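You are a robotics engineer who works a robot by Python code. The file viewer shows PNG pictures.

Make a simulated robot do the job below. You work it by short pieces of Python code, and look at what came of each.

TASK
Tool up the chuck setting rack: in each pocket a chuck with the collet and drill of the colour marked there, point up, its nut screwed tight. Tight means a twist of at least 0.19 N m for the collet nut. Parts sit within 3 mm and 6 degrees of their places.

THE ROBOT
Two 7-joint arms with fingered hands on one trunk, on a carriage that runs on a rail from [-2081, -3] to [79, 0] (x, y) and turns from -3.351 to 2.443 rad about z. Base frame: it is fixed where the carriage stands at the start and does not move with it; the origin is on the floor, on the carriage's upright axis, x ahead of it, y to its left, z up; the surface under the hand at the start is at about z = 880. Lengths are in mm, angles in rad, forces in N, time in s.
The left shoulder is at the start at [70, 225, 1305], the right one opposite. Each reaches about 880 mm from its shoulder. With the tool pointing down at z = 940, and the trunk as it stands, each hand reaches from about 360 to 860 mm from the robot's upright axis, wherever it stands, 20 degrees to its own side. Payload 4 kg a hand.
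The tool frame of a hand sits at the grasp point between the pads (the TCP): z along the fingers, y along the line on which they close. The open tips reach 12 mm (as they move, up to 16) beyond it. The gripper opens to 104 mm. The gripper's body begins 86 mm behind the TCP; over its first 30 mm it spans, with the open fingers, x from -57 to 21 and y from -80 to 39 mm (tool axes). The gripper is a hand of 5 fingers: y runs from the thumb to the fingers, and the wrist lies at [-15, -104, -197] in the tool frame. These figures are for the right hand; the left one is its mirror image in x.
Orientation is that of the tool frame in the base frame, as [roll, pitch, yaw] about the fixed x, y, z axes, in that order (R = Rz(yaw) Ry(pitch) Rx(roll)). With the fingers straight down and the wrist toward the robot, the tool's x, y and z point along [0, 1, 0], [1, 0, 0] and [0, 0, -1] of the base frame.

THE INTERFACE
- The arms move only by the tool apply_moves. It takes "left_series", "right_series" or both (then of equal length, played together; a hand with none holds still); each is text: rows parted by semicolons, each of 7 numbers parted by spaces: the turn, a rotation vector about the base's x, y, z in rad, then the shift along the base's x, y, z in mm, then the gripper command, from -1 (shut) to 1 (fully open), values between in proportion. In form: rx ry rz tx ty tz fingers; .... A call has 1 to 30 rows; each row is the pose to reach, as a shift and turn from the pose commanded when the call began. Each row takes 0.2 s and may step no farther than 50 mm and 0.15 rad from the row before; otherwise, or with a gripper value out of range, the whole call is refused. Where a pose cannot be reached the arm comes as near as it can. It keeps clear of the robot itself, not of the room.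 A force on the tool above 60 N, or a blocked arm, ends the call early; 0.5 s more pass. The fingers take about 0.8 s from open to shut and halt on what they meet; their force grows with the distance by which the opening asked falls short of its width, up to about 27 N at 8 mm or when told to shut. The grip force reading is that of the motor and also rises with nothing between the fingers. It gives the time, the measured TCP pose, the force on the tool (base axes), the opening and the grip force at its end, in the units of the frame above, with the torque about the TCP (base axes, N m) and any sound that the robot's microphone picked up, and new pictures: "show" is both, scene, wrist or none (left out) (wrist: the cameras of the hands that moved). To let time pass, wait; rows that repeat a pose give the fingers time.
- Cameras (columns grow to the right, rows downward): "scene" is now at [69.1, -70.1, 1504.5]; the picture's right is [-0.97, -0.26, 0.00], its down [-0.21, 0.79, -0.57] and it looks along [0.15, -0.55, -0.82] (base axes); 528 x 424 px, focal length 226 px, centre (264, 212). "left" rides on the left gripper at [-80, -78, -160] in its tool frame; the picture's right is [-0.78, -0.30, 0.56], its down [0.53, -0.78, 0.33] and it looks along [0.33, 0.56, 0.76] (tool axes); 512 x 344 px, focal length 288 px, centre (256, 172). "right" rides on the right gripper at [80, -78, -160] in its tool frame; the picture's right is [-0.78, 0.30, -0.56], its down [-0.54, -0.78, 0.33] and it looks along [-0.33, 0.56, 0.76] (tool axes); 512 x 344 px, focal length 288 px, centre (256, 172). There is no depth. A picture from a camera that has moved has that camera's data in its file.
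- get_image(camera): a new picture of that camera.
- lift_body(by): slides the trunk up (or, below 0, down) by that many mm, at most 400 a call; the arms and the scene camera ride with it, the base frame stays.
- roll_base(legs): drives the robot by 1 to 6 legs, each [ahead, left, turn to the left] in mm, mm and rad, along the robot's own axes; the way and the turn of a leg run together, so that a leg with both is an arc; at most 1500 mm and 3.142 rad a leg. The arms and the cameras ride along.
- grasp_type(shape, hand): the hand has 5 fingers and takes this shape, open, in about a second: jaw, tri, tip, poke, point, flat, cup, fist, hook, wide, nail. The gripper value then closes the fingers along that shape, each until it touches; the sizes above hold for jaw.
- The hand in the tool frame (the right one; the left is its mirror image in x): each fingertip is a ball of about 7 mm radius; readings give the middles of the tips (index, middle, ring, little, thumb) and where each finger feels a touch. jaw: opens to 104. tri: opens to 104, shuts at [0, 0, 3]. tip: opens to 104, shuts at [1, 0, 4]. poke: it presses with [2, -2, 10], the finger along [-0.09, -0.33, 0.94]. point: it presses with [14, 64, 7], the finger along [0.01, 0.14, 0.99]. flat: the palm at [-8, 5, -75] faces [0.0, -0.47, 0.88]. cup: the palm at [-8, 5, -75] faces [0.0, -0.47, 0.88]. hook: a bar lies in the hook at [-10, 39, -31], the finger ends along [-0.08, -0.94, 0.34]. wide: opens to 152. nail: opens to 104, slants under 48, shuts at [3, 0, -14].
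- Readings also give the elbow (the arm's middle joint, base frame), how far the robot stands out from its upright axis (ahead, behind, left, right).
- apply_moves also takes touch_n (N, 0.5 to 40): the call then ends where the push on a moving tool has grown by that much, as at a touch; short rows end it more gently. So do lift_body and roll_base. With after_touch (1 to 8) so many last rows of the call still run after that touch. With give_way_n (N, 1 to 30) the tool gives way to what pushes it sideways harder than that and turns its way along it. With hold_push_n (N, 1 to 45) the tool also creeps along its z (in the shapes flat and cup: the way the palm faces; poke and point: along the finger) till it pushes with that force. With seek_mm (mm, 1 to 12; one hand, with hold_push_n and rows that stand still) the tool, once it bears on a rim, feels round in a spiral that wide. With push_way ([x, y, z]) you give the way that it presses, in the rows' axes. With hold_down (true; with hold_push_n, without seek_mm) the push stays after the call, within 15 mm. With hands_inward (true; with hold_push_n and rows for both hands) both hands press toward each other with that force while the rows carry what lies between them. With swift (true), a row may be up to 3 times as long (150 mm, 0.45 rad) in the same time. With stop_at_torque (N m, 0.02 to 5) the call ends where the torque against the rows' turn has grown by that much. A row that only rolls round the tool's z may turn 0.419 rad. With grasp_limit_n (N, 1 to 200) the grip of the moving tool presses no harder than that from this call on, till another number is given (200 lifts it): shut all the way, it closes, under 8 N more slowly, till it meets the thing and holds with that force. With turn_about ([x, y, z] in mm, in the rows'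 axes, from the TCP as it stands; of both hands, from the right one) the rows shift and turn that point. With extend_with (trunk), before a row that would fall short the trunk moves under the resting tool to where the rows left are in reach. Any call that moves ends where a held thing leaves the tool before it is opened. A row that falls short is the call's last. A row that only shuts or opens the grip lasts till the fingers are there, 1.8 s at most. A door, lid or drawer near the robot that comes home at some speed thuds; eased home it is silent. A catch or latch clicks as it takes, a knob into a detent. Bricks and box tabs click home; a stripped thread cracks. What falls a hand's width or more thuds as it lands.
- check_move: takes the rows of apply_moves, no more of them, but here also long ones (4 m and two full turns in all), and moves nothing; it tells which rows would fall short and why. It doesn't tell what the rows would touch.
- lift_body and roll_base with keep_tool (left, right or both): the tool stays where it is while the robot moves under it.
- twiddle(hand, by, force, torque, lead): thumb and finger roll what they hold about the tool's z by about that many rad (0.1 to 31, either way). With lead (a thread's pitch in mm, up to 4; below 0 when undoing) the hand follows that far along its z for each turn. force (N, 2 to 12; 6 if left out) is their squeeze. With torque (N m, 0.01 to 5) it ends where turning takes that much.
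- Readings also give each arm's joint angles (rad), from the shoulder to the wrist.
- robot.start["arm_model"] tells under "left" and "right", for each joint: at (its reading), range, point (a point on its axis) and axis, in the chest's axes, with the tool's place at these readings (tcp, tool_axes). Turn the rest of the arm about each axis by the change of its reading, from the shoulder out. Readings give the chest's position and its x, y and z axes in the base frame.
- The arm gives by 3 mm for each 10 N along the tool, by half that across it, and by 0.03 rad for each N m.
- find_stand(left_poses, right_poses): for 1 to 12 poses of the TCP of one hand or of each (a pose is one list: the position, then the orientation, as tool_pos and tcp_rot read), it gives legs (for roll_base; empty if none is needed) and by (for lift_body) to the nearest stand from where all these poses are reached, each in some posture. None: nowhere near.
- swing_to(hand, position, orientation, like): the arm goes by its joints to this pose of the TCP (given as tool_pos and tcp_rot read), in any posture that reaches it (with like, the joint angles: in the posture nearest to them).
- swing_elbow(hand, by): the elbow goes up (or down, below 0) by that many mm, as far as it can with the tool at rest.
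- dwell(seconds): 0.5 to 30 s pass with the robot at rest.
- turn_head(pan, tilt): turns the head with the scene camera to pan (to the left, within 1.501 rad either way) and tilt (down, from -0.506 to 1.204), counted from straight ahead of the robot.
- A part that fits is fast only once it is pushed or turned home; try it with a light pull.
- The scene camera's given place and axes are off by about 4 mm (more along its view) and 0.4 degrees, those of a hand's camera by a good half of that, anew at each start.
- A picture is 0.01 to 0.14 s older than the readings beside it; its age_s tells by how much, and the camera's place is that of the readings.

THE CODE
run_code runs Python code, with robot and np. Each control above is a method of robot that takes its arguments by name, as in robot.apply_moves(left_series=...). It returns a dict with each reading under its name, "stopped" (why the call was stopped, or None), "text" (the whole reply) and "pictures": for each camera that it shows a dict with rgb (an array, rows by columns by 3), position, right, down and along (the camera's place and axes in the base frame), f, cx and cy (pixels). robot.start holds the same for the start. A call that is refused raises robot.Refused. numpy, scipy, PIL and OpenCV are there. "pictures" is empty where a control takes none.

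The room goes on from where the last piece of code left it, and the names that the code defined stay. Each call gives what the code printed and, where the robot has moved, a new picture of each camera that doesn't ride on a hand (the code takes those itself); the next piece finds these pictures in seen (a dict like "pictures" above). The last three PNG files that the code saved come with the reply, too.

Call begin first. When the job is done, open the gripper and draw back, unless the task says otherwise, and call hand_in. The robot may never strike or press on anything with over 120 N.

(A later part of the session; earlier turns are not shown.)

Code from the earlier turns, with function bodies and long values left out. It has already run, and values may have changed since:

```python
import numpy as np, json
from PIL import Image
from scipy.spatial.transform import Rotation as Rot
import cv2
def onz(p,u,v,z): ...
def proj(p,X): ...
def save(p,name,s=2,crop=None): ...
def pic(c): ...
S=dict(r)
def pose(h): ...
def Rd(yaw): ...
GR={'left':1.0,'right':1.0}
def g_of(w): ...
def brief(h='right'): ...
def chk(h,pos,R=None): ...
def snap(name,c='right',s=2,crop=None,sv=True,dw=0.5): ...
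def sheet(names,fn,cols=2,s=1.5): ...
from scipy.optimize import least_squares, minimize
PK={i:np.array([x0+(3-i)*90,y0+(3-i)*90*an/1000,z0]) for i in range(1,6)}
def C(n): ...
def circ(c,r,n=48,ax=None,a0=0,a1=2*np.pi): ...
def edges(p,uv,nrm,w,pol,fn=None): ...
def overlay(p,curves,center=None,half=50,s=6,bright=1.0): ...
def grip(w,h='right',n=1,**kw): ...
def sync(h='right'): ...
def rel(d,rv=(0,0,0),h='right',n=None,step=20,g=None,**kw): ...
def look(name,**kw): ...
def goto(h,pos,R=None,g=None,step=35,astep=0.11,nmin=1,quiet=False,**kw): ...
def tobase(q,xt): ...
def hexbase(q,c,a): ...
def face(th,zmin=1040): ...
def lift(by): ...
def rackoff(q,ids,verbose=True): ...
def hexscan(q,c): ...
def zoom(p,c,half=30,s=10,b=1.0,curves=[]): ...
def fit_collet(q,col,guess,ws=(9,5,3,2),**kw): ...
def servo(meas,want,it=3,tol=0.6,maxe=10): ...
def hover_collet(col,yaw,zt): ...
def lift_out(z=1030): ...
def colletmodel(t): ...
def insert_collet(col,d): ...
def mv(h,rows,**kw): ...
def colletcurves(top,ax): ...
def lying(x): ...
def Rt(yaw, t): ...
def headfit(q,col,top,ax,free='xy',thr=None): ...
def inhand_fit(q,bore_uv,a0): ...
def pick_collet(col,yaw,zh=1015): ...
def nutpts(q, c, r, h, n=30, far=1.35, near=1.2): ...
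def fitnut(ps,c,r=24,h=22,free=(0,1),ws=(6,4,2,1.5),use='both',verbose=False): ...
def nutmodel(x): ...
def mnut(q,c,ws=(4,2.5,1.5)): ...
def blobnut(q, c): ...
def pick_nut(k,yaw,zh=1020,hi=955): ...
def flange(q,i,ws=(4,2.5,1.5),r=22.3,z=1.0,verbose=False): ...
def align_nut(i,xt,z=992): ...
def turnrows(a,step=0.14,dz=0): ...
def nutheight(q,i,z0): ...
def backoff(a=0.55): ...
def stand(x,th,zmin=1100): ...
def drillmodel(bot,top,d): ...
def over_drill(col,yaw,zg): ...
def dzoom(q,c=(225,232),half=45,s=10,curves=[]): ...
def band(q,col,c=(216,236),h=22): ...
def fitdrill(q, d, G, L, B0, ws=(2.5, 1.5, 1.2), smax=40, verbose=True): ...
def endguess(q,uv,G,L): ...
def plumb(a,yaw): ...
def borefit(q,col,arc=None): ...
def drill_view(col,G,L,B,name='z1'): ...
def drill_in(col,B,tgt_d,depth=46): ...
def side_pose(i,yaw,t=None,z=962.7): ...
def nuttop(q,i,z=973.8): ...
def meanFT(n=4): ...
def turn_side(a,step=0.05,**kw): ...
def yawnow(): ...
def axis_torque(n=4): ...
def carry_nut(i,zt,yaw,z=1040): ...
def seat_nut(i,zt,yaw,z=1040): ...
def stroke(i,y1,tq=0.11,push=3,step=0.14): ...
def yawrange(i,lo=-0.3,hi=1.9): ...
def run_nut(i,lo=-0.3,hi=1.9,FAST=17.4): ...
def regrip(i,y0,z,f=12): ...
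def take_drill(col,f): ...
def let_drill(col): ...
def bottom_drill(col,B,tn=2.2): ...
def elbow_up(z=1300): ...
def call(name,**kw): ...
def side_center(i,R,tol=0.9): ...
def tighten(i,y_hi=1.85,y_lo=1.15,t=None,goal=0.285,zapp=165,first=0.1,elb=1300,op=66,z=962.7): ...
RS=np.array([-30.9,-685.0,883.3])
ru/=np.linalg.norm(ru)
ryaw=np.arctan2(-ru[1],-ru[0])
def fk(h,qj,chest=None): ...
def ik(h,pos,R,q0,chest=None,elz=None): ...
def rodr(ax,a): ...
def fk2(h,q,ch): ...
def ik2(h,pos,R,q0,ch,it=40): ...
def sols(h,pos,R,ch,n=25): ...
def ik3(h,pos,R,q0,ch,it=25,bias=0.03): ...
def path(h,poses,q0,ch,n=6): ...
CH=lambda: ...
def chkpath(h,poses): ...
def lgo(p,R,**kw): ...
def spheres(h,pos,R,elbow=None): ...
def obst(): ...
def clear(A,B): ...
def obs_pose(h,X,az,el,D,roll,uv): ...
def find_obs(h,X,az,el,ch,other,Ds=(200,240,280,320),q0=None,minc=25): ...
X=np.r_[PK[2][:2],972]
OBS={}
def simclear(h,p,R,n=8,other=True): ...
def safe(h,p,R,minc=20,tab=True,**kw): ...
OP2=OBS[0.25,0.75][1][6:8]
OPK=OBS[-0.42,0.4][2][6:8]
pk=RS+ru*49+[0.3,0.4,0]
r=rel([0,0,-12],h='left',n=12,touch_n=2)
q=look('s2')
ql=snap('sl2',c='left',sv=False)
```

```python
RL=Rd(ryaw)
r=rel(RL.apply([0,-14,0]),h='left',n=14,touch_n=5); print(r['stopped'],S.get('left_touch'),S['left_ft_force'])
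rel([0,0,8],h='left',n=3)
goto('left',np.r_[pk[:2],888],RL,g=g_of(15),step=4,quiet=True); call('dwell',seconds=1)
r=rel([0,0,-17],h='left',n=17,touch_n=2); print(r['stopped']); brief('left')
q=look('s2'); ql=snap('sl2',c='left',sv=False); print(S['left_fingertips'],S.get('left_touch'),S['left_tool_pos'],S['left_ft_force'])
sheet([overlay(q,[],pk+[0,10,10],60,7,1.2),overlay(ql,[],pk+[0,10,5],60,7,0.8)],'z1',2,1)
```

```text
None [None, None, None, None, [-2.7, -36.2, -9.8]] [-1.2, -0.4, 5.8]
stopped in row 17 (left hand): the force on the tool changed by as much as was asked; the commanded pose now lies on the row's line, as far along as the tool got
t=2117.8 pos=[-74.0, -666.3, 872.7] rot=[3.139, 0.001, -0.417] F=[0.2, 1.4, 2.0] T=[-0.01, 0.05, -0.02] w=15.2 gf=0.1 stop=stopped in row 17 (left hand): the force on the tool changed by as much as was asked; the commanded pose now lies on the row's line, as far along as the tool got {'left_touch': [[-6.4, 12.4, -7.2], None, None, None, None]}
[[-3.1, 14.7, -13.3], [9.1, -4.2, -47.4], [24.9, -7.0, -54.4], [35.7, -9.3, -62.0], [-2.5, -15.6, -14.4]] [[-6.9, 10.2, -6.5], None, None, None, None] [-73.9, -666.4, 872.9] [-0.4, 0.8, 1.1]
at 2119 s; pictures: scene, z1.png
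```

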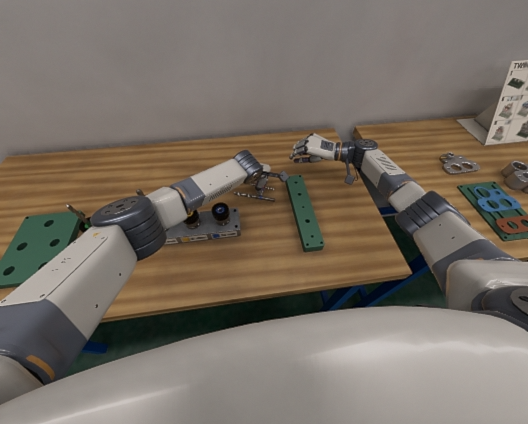

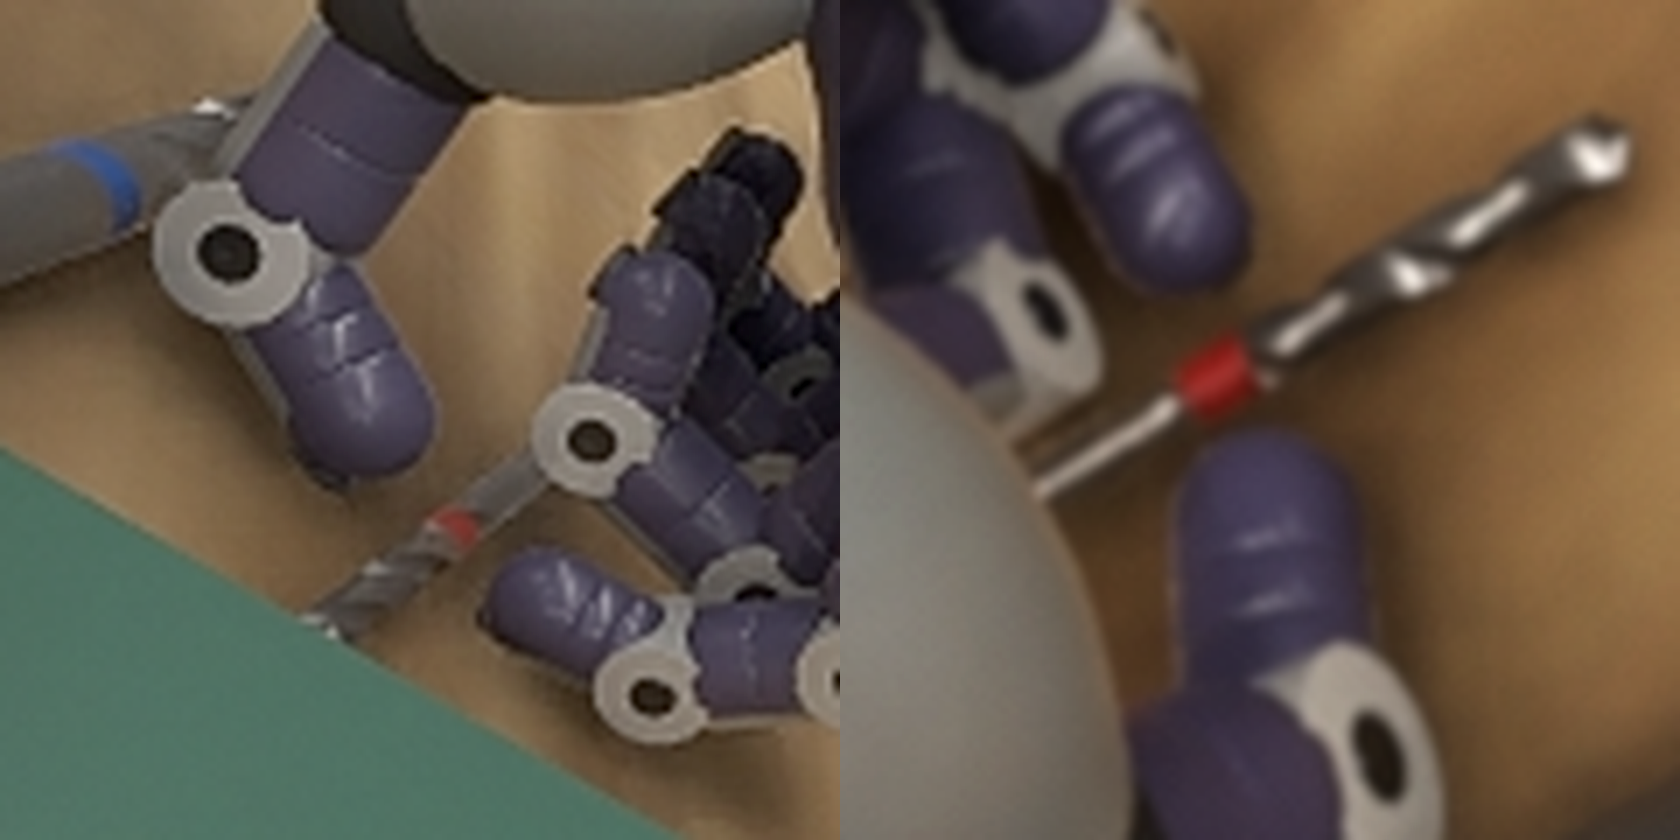

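```python
r=mv('left',[[0,0,0,0,0,0,GR['left']]]*4,hold_push_n=3); print(S['left_tool_pos'],S.get('left_touch'),S['left_ft_force'])
r=mv('left',[[0,0,0,0,0,0,-1]]*5,hold_push_n=3,grasp_limit_n=5); sync('left'); brief('left'); print(S['left_fingertips'])
q=look('s3'); a1=overlay(q,[],pk+[0,0,5],40,8,1.2)
rel([0,0,10],h='left',n=3); call('dwell',seconds=1.5); brief('left'); print(S['left_fingertips'])
q=look('s4'); ql=snap('sl4',c='left',sv=False)
sheet([a1,overlay(q,[],pk+[0,0,12],40,8,1.2),overlay(ql,[],pk+[0,0,12],53,6,0.8)],'z1',3,1)
```

```text
[-74.0, -666.5, 872.6] [[-6.2, 13.2, -7.1], None, None, None, None] [0.9, 0.0, 2.5]
t=2122.3 pos=[-74.4, -663.2, 871.9] rot=[-3.138, 0.004, -0.415] F=[-0.3, -0.6, 4.1] T=[-0.05, 0.03, 0.03] w=2.4 gf=4.6 stop=None {'left_touch': [[-3.7, 3.7, -9.5], None, None, None, [-1.8, -4.8, -10.4]]}
[[-4.1, 5.6, -13.9], [8.3, -2.3, -57.4], [24.7, -4.7, -63.8], [36.8, -6.5, -69.7], [-3.2, -11.5, -16.4]]
t=2125.2 pos=[-73.3, -664.9, 881.6] rot=[-3.136, 0.004, -0.415] F=[1.0, 0.2, -0.8] T=[0.01, 0.03, -0.01] w=1.9 gf=5.1 stop=None {'left_touch': [[-0.4, 0.0, -8.6], None, None, None, [-1.1, -4.9, -10.5]]}
[[-3.9, 6.7, -13.7], [8.3, -2.3, -57.4], [24.7, -4.7, -63.8], [36.8, -6.5, -69.7], [-3.2, -11.5, -16.4]]
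at 2126 s; pictures: scene, z1.png
```

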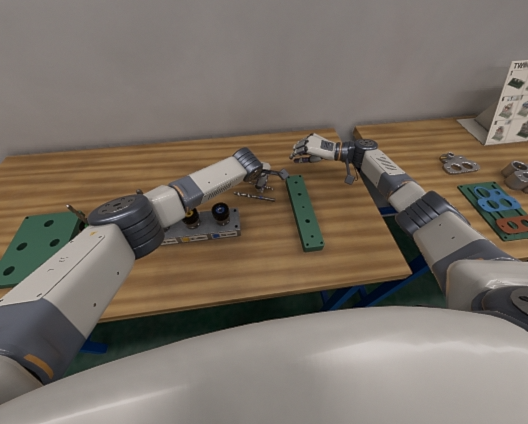

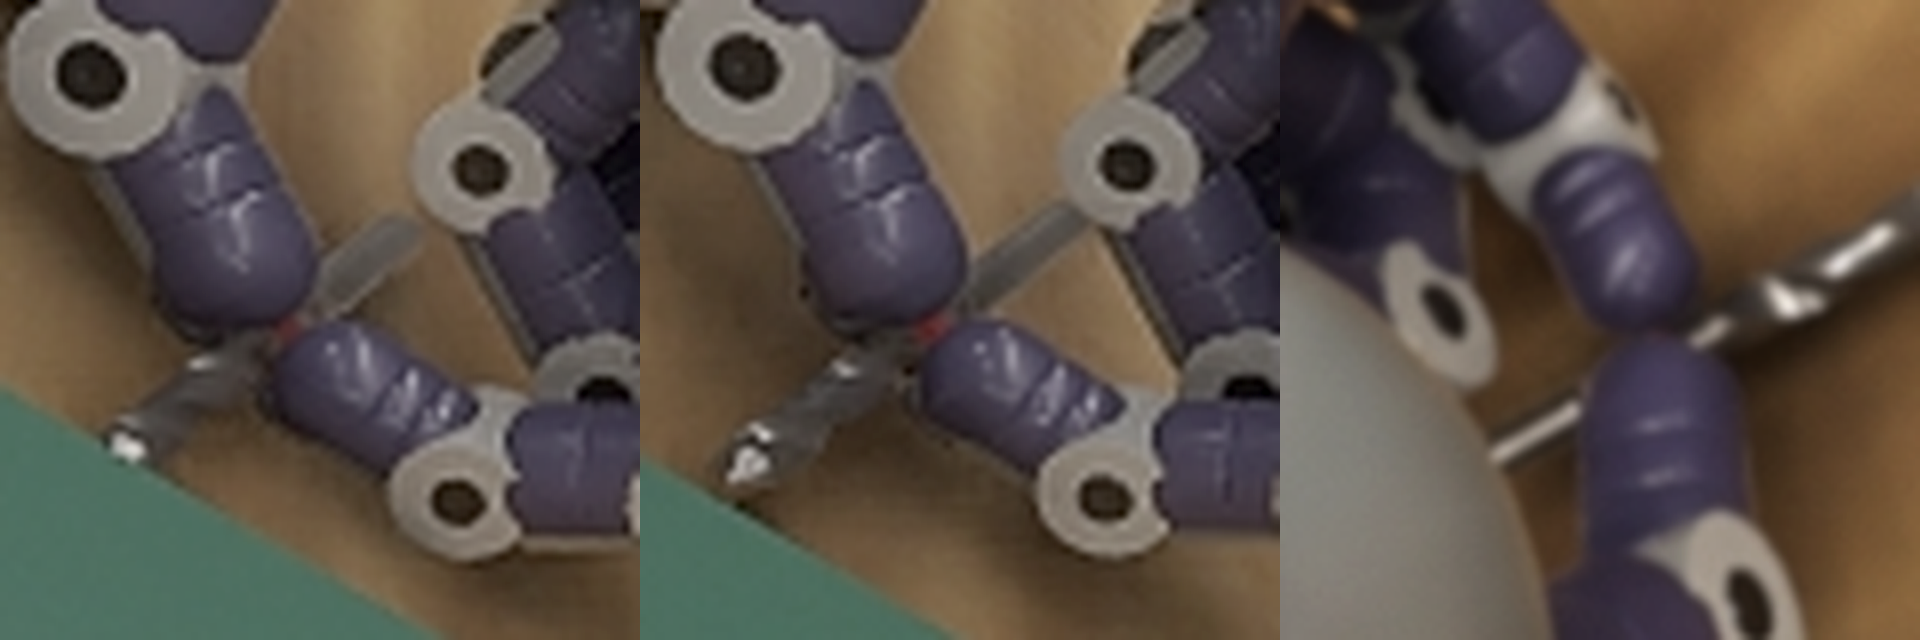

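```python
def lz(c=(285,222),half=60,s=6): 
    p=snap('tl',c='left',sv=False); return overlay(p,[],c,half,s,0.8)
ims=[lz()]
rel([0,0,6],h='left',n=2)
rows=[]
for d in [(0,-20,0),(0,0,0),(20,0,0),(0,0,0),(0,0,20),(0,0,0),(-15,-15,10),(0,0,0)]*2: rows.append([0,0,0,*d,-1])
mv('left',rows); ims.append(lz()); print(S['left_fingertips'],S.get('left_touch'),S['left_grasp_force'])
call('dwell',seconds=15); ims.append(lz()); print(S['left_fingertips'],S.get('left_touch'),S['left_grasp_force'])
sheet(ims,'z1',3,0.9)
q=look('s5'); Image.fromarray(overlay(q,[],pk+[0,0,18],40,10,1.3)).save('z2.png')
```

```text
[[-4.3, 5.1, -14.1], [8.3, -2.3, -57.4], [24.7, -4.7, -63.8], [36.8, -6.5, -69.7], [-2.8, -11.0, -15.4]] [[0.4, 0.0, -9.3], None, None, None, [-0.5, -5.9, -10.7]] 5.1
[[-4.3, 5.1, -14.1], [8.3, -2.3, -57.4], [24.7, -4.7, -63.8], [36.8, -6.5, -69.7], [-2.8, -11.0, -15.4]] [[0.6, -0.1, -8.4], None, None, None, [-0.9, -4.8, -10.6]] 5.5
at 2149 s; pictures: scene, z1.png, z2.png
```

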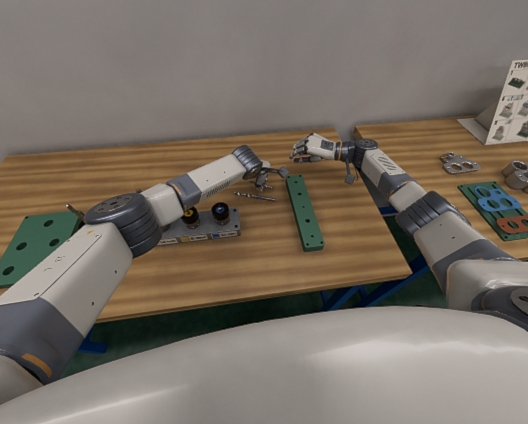

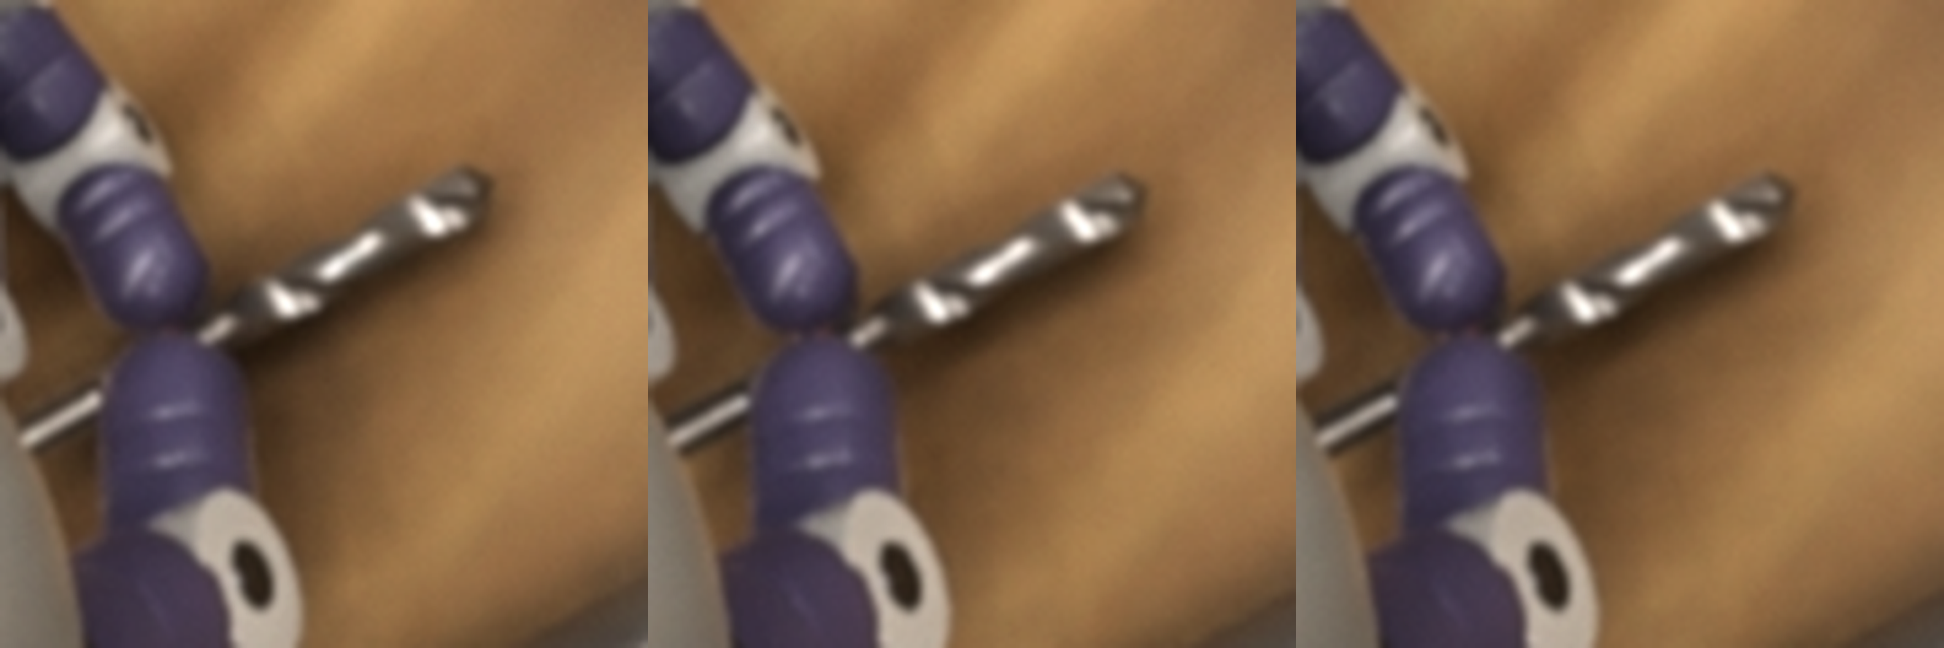

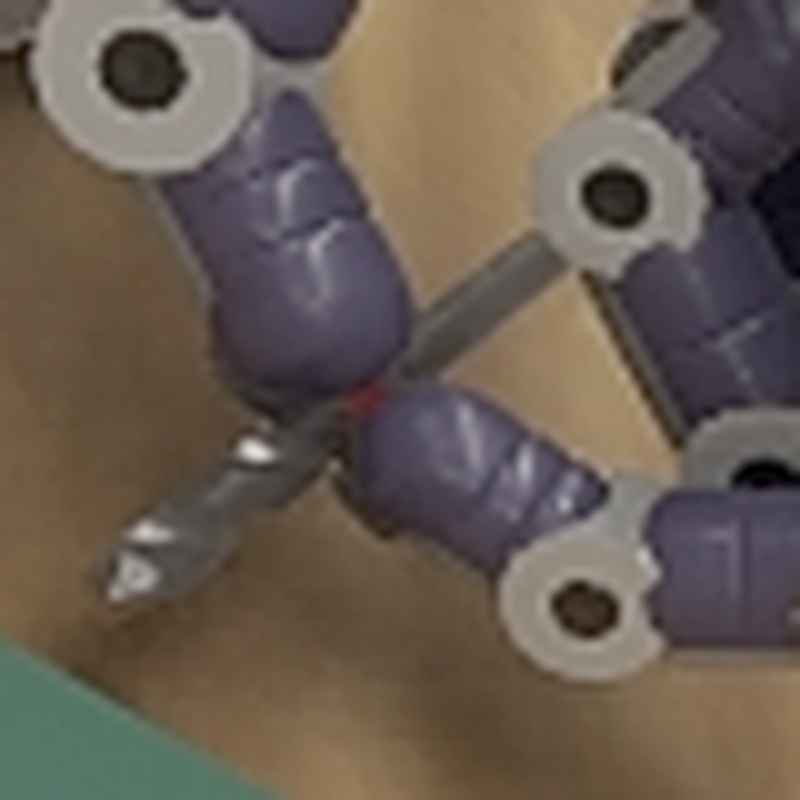

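```python
safe('right',OPK[0]+[-90,20,70],OPK[1],step=15)
ims=[]
lgo([-76,-660,950],Rd(ryaw),step=10)
lgo([-80,-640,980],Rd(0.1),astep=0.06,step=10); ims.append(lz())
lgo([-90,-610,1020],Rt(0.5,-0.8),astep=0.05,step=10); ims.append(lz())
lgo([-90,-590,1050],Rt(0.75,-1.57),astep=0.05,step=10); ims.append(lz())
sheet(ims,'z1',3,0.9)
q=look('u1'); save(q,'u1',2)
```

```text
right [-273. -689. 1034.] clr (284, 87, 78, np.float64(0.0)) q [ 0.82  0.78 -0.65  0.86  2.45 -1.22 -1.87] elb [-436. -294. 1140.]  
[ -77. -663.  950.] q [ 1.22 -0.01 -1.46  1.02  0.81 -0.94  0.69] elb [ 229. -374. 1179.] None [[-0.3, -0.5, -8.7], None, None, None, [-0.9, -5.1, -10.7]] t 2153.5
[ -80. -642.  980.] q [ 1.25 -0.1  -1.48  1.09  0.62 -1.33  1.3 ] elb [ 201. -380. 1197.] None [[0.4, 0.0, -8.8], None, None, None, [-1.2, -5.7, -10.4]] t 2155.8
[ -90. -611. 1019.] q [ 0.97  0.18 -1.32  1.62  0.13 -1.19  2.15] elb [ 290. -335. 1110.] None [[0.2, -0.3, -8.8], None, None, None, [-1.3, -5.8, -9.7]] t 2160.3
[ -89. -592. 1050.] q [ 0.57  0.13 -1.22  1.6  -0.93 -0.98  3.01] elb [ 267. -239. 1018.] None [[0.4, -0.4, -8.6], None, None, None, [-0.5, -5.2, -10.6]] t 2164.6
at 2166 s; pictures: scene, z1.png, u1.png
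```

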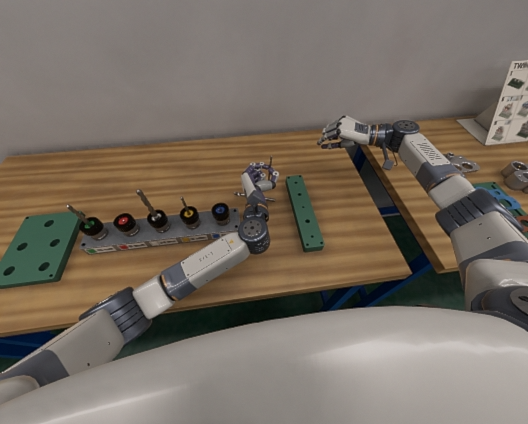

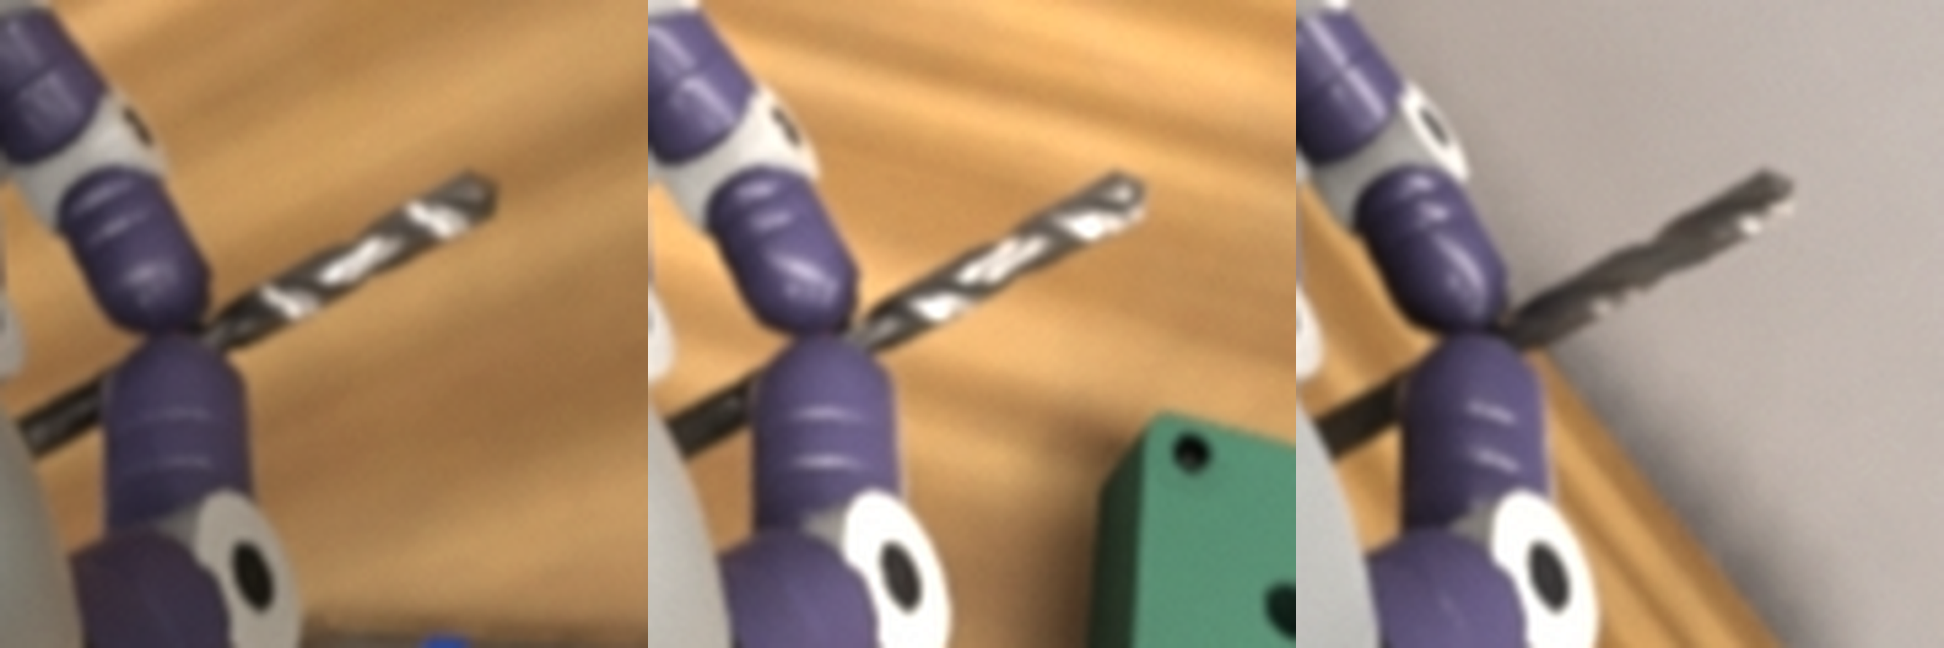

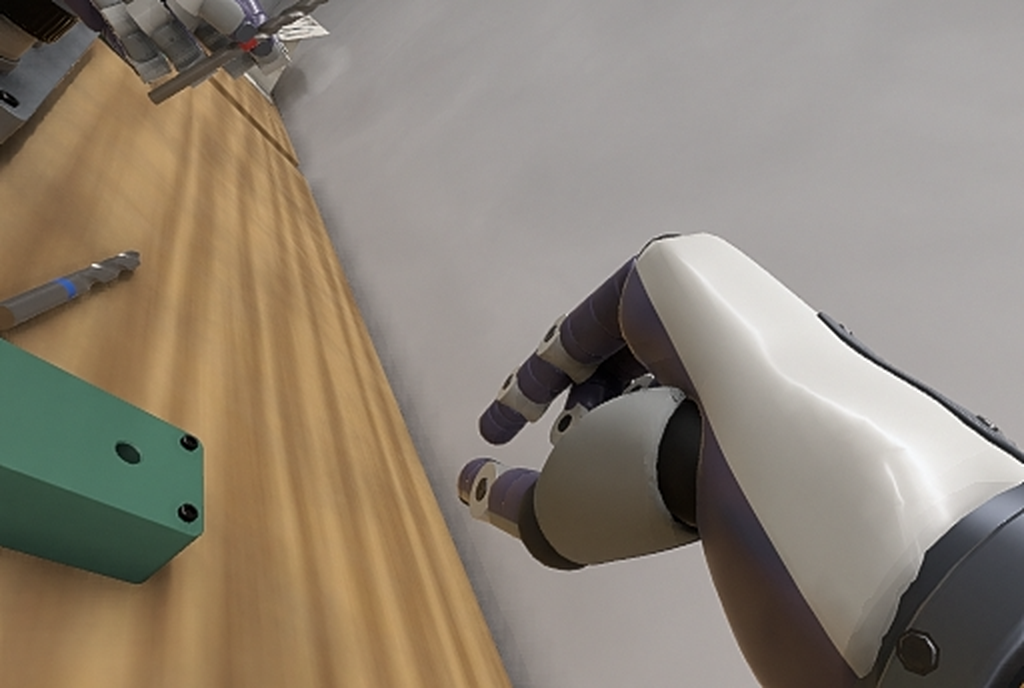

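```python
oth=spheres('left',*pose('left'),np.array(S['left_elbow']))
XD=pose('left')[0]+pose('left')[1].apply([5,-2.5,-9])
for az,el in [(-0.55,0.15),(-0.3,0.15),(0.4,0.15),(0.7,0.15)]:
    o=[]
    for D in (210,240,270):
        o+=[x for x in find_obs('right',XD,az,el,CH(),oth,Ds=(D,),minc=30) if (lambda A:(A[0][:,2]-A[1]).min())(spheres('right',x[6],x[7]))>925 and spheres('right',x[6],x[7])[0][:,1].min()>-800]
        if len(o)>=3: break
    OBS[az,el]=o
    print(az,el,len(o))
    for x in o[:3]: print('    ',x[1:6],x[6].round(),x[7].as_euler('xyz').round(2),x[8].round(1))
print(S['right_joint angles'])
q=C('f1'); print('wall foot',onz(q,512/2,150/2,880),onz(q,400/2,45/2,880))
```

```text
-0.55 0.15 23
     (210, (110, 170), np.float64(-0.4), 49, np.float64(0.55)) [-156. -640. 1085.] [2.09 0.25 1.  ] [ 0.4  0.7 -0.3  1.5  2.3 -0.8 -1.7]
     (210, (110, 170), np.float64(-0.8), 50, np.float64(0.61)) [-141. -625. 1115.] [2.09 0.65 1.06] [ 0.4  0.7 -0.3  1.6  2.3 -0.8 -2. ]
     (210, (240, 70), np.float64(0.4), 37, np.float64(0.65)) [-150. -588.  961.] [ 2.58 -0.34  1.06] [ 0.6  0.9 -0.8  1.4  2.2 -0.8 -1. ]
-0.3 0.15 21
     (210, (110, 170), np.float64(-0.4), 49, np.float64(0.53)) [-140. -656. 1085.] [2.09 0.25 1.25] [ 0.6  0.6 -0.4  1.2  2.3 -1.1 -1.8]
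     (210, (170, 90), np.float64(-0.4), 49, np.float64(0.68)) [-154. -666. 1040.] [2.4  0.34 1.27] [ 0.7  0.7 -0.6  1.3  2.2 -1.  -1.7]
     (210, (240, 70), np.float64(-0.0), 33, np.float64(0.74)) [-154. -637.  983.] [2.61 0.06 1.37] [ 0.8  0.7 -0.8  1.2  2.1 -1.1 -1.5]
0.4 0.15 5
     (210, (240, 70), np.float64(-1.2), 30, np.float64(0.2)) [ -81. -681. 1091.] [3.13 1.19 2.64] [ 1.   0.4 -0.6  0.8  2.  -1.6 -2.8]
     (210, (110, 170), np.float64(2.4), 49, np.float64(0.44)) [-153. -540.  989.] [-1.41 -0.57 -1.  ] [ 0.9  0.7 -1.2  1.   2.4 -1.5  0.6]
     (210, (170, 90), np.float64(-1.2), 50, np.float64(0.16)) [ -84. -667. 1113.] [2.51 1.13 2.17] [ 1.1  0.3 -0.6  0.5  2.1 -1.8 -2.7]
0.7 0.15 1
     (240, (150, 250), np.float64(-2.4), 42, np.float64(0.28)) [-164. -583. 1017.] [-1.51  0.06 -1.06] [ 1.2  0.6 -1.4  0.7  2.3 -1.7  1.2]
[0.817, 0.782, -0.649, 0.859, 2.45, -1.22, -1.88]
wall foot [   4.189 -983.432  880.   ] [ 127.567 -982.15   880.   ]
at 2166 s; pictures: none, as the robot has not moved
```

```python
OA=OBS[-0.55,0.15][0][6:8]
safe('right',OA[0]+[-50,0,0],OA[1],step=20)
safe('right',OA[0],OA[1],step=12,touch_n=3)
q=look('u2'); LP=pose('left'); ql=snap('ul2',c='left',sv=False)
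def l2b(x,P=None): P=P or pose('left'); return P[0]+P[1].apply(x)
B0=np.array([46,-2.5,-9.]); T0=np.array([-47,-2.5,-9.])
cv=drillmodel(l2b(B0),l2b(T0),6)
sheet([overlay(q,cv,l2b((B0+T0)/2),80,6,1.2),overlay(ql,cv,l2b((B0+T0)/2),80,6,0.8)],'z1',2,1)
print(proj(q,l2b((B0+T0)/2)),proj(ql,l2b((B0+T0)/2)))
```

```text
right [-207. -639. 1087.] clr (283, 101, 136, np.float64(0.0)) q [ 0.38  0.76 -0.26  1.45  2.44 -0.85 -1.79] elb [-443. -209. 1077.]  
right [-157. -639. 1083.] clr (242, 60, 112, np.float64(0.0)) q [ 0.39  0.7  -0.31  1.52  2.37 -0.75 -1.76] elb [-420. -217. 1064.]  
[118.023 160.551] [256.763 223.647]
at 2170 s; pictures: scene, z1.png
```

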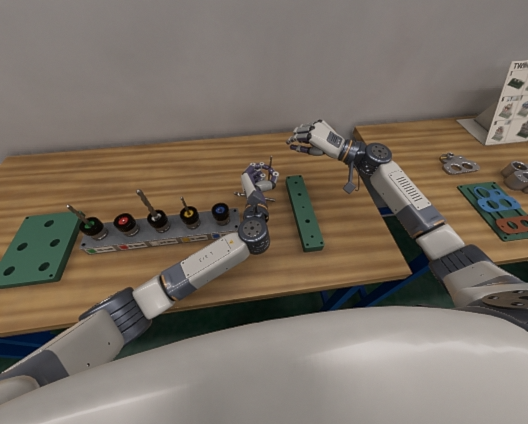

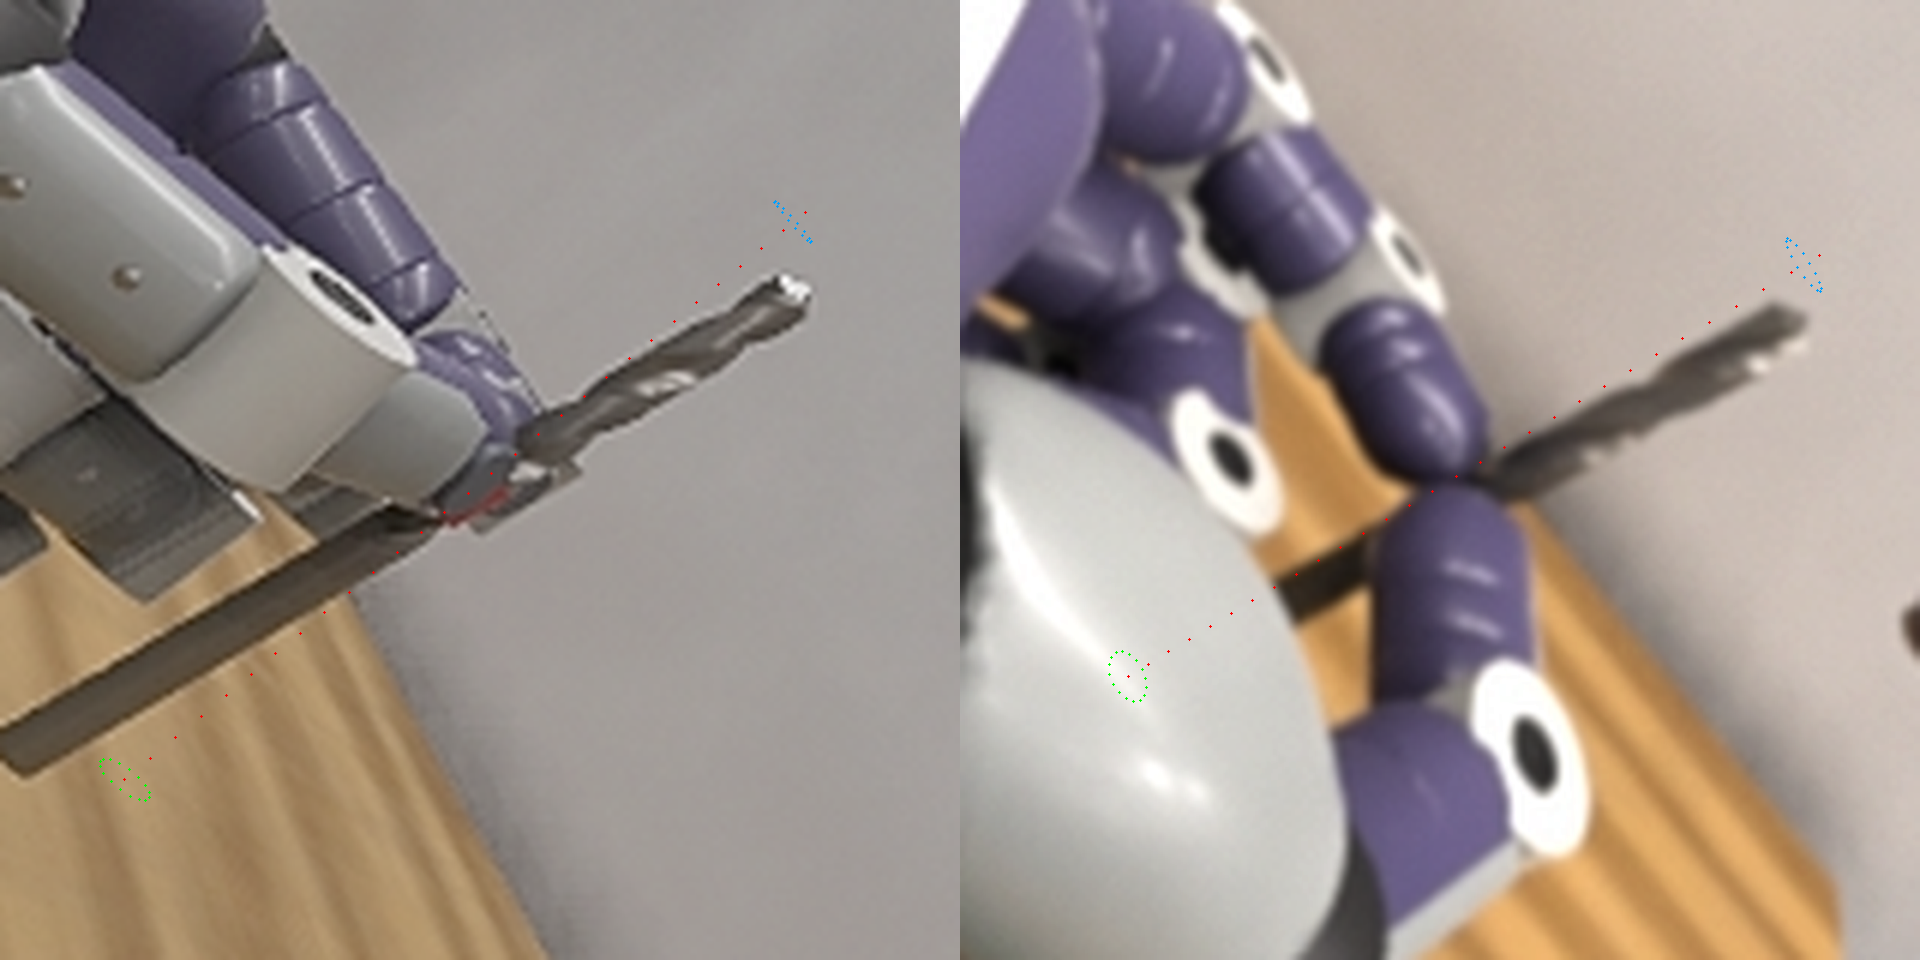

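```python
def axis_of(x): a=np.array([x[3],x[4],1.0]); return a/np.linalg.norm(a)
def linedist(p,B,a,uv):
    u0,u1=proj(p,np.array([B,B+a*50])); t=(u1-u0)/np.linalg.norm(u1-u0); return (np.array(uv)-u0)@[-t[1],t[0]]
def sil_fit(views,x,d,Lg,ws=(2.5,1.5,1.2),prior=None):
    # base frame; views: (picture, ranges along the drill, end visible)
    x=np.array(x,float); x0=x.copy()
    def pts(p,x,rng_,end):
        B=x[:3]; a=axis_of(x); w=p['position']-B; w=w-a*(w@a); w/=np.linalg.norm(w); s=np.cross(a,w); P=[];N=[];T=[]
        for (s0,s1) in rng_:
            for sg in (1,-1):
                for t in np.arange(s0,s1,1.5): P.append(B+a*t+sg*s*d/2); N.append(sg*s); T.append(a)
        if end:
            sgn=1 if (p['position']-B)@a>0 else -1
            for t in np.linspace(-1.0,1.0,11):
                n=sgn*w*np.cos(t)+s*np.sin(t); P.append(B+n*d/2*0.97); N.append(-a); T.append(np.cross(a,n))
        return np.array(P),np.array(N),np.array(T)
    for w_ in ws:
        D=[]
        for p,rg,end in views:
            P,N,T=pts(p,x,rg,end); uv=proj(p,P); t2=proj(p,P+0.1*T)-uv; n2=np.stack([t2[:,1],-t2[:,0]],1); n2/=np.linalg.norm(n2,axis=1)[:,None]; n2*=np.sign(((proj(p,P+N)-uv)*n2).sum(1))[:,None]
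            E,ok=edges(p,uv,n2,w_,0); D.append((p,rg,end,E,n2,ok))
        f=lambda y:np.concatenate([((proj(p,pts(p,y,rg,end)[0])-E)*n2).sum(1)[ok] for p,rg,end,E,n2,ok in D]+[prior(y) if prior else (y-x0)*[0.1,0.1,0.1,2,2]])
        o=least_squares(f,x,loss='cauchy',f_scale=0.4); x=o.x
    print('  sil',x.round(3),'n',len(o.fun),'mad',round(float(np.median(np.abs(o.fun))),2))
    return x
def f(x):
    B=x[:3]; a=axis_of(x)
    return np.r_[proj(q,B)-[39.7,205.7],proj(q,B+a*93)-[171.3,127.3],proj(ql,B+a*93)-[316.3,196.3],linedist(ql,B,a,[231,243.5])]
o=least_squares(f,np.r_[l2b(B0),0,0]); print(o.x,o.fun)
x=sil_fit([(q,[(2,34),(62,90)],True),(ql,[(26,33),(60,90)],False)],o.x,6,93)
Bb=x[:3]; ab=axis_of(x)
BL=LP[1].inv().apply(Bb-LP[0]); AL=LP[1].inv().apply(ab); print('tool',BL,AL,BL+AL*51)
cv=drillmodel(Bb,Bb+ab*93,6)
sheet([overlay(q,cv,Bb+ab*46,80,6,1.2),overlay(ql,cv,Bb+ab*56,80,6,0.8)],'z1',2,1)
```

```text
[ -80.964 -575.472  998.668   -0.097   -0.126] [-0.513  0.525  0.531 -0.358  0.243 -0.005  0.489]
  sil [ -81.058 -575.567  999.183   -0.103   -0.134] n 128 mad 0.27
tool [ 50.077  -7.225 -16.892] [-0.986  0.032  0.165] [-0.2   -5.573 -8.493]
at 2170 s; pictures: z1.png
```

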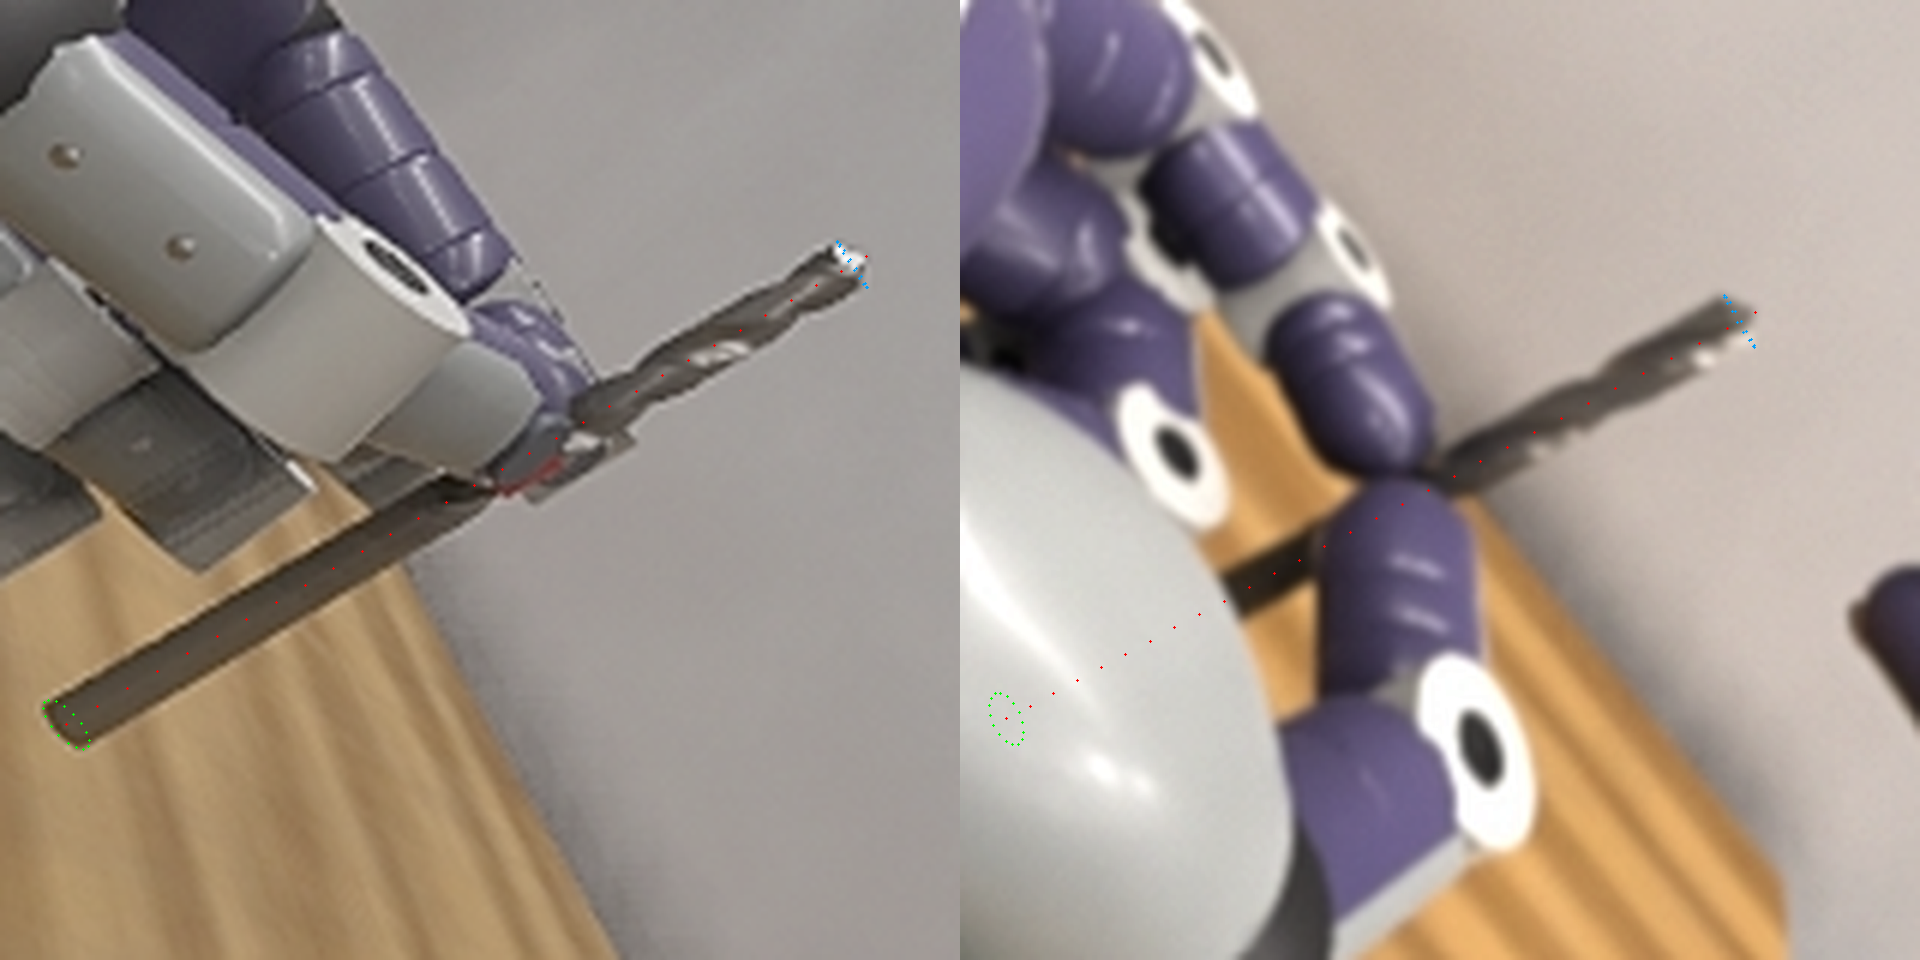

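```python
print('table front',onz(seen['scene'] if 'scene' in seen else pic('scene'),300,289,880),onz(pic('scene'),100,316,880))
def Rplumb(R0,a):
    ab=R0.apply(a); v=np.cross(ab,[0,0,1]); s=np.linalg.norm(v); return Rot.from_rotvec(v/s*np.arcsin(s))*R0
safe('right',OA[0]+[-90,0,20],OA[1],step=20)
lgo([-10,-462,1055],Rt(0.85,-1.57),step=12)
lgo([170,-455,1055],Rt(0.95,-1.57),step=12)
lgo([330,-455,1055],Rt(1.0,-1.57),step=12)
RP=Rplumb(Rt(1.0,-1.57),AL); tgt=lambda z,R=None,c=None:np.r_[(PK[2] if c is None else c)[:2],z]-(RP if R is None else R).apply(BL)
print(tgt(990),chk('left',tgt(950),RP))
lgo(tgt(1005)+[0,45,0],RP,step=10,astep=0.04)
lgo(tgt(995),RP,step=8,touch_n=2)
a0=lz()
safe('right',OP2[0]+[-330,-10,150],OP2[1])
safe('right',OP2[0]+[-40,-5,110],OP2[1],step=25)
safe('right',OP2[0],OP2[1],step=12,touch_n=3)
q=look('o2'); n,b=borefit(q,'red'); print(n,b)
Bb=l2b(BL); ab=pose('left')[1].apply(AL)
sheet([overlay(q,drillmodel(Bb,Bb+ab*93,6)+[circ(b,4.25,24)],X+[0,0,50],80,6,1.2),cv2.resize(a0,(960,960))],'z1',2,1)
```

```text
table front [-125.64  -296.204  880.   ] [ 393.677 -298.169  880.   ]
right [-244. -640. 1104.] clr (252, 69, 132, np.float64(0.0)) q [ 0.39  0.8  -0.19  1.4   2.45 -0.94 -1.76] elb [-450. -209. 1088.]  
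[ -11. -464. 1055.] q [ 0.2   0.33 -1.16  2.06 -1.13 -1.12  2.87] elb [ 330. -121.  979.] None [[-0.6, 0.0, -9.0], None, None, None, [-0.8, -5.5, -9.9]] t 2175.0
[ 170. -457. 1054.] q [-0.15  0.68 -0.7   2.26 -1.1  -0.87  3.02] elb [ 430.  -19. 1029.] None [[-2.7, -0.2, -8.9], None, None, None, [-1.9, -4.9, -10.2]] t 2178.6
[ 329. -457. 1055.] q [-0.52  0.58  0.04  2.2  -0.9  -0.3   2.98] elb [ 411.   80. 1044.] None [[-2.2, 0.1, -8.2], None, None, None, [-1.9, -5.4, -9.8]] t 2181.7
[ 339.433 -524.186 1042.382] every row is in reach
left fingertips at the last pose, as now bent (base frame): [[351.0, -516.0, 1004.0], [367.0, -478.0, 983.0], [368.0, -474.0, 966.0], [369.0, -470.0, 953.0], [338.0, -507.0, 1002.0]]
[ 339. -481. 1056.] q [-0.37  0.21  0.2   2.04 -0.95  0.07  2.87] elb [301.  49. 985.] None [[-2.0, -0.1, -9.3], None, None, None, [-1.3, -4.8, -9.7]] t 2183.2
[ 340. -527. 1047.] q [-0.23  0.24  0.14  1.91 -0.72  0.04  2.63] elb [311.   9. 974.] None [[-2.8, -0.2, -9.1], None, None, None, [-2.2, -5.3, -9.9]] t 2185.5
right [ -81. -613. 1133.] clr (207, 408, 180, np.float64(0.0)) q [ 1.22  0.69 -1.02  1.28  2.   -1.23 -0.26] elb [-403. -359. 1212.]  
right [ 210. -607. 1095.] clr (79, 130, 198, np.float64(0.0)) q [ 1.28  0.06 -1.2   0.94  1.77 -0.94 -0.07] elb [-196. -415. 1210.]  
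right [ 250. -603.  984.] clr (47, 101, 88, np.float64(0.0)) q [ 1.19 -0.12 -1.34  0.63  1.96 -0.8  -0.36] elb [-139. -393. 1182.]  
[ 340.118 -514.499  973.793] [ 338.945 -514.97   969.   ]
at 2197 s; pictures: scene, z1.png
```

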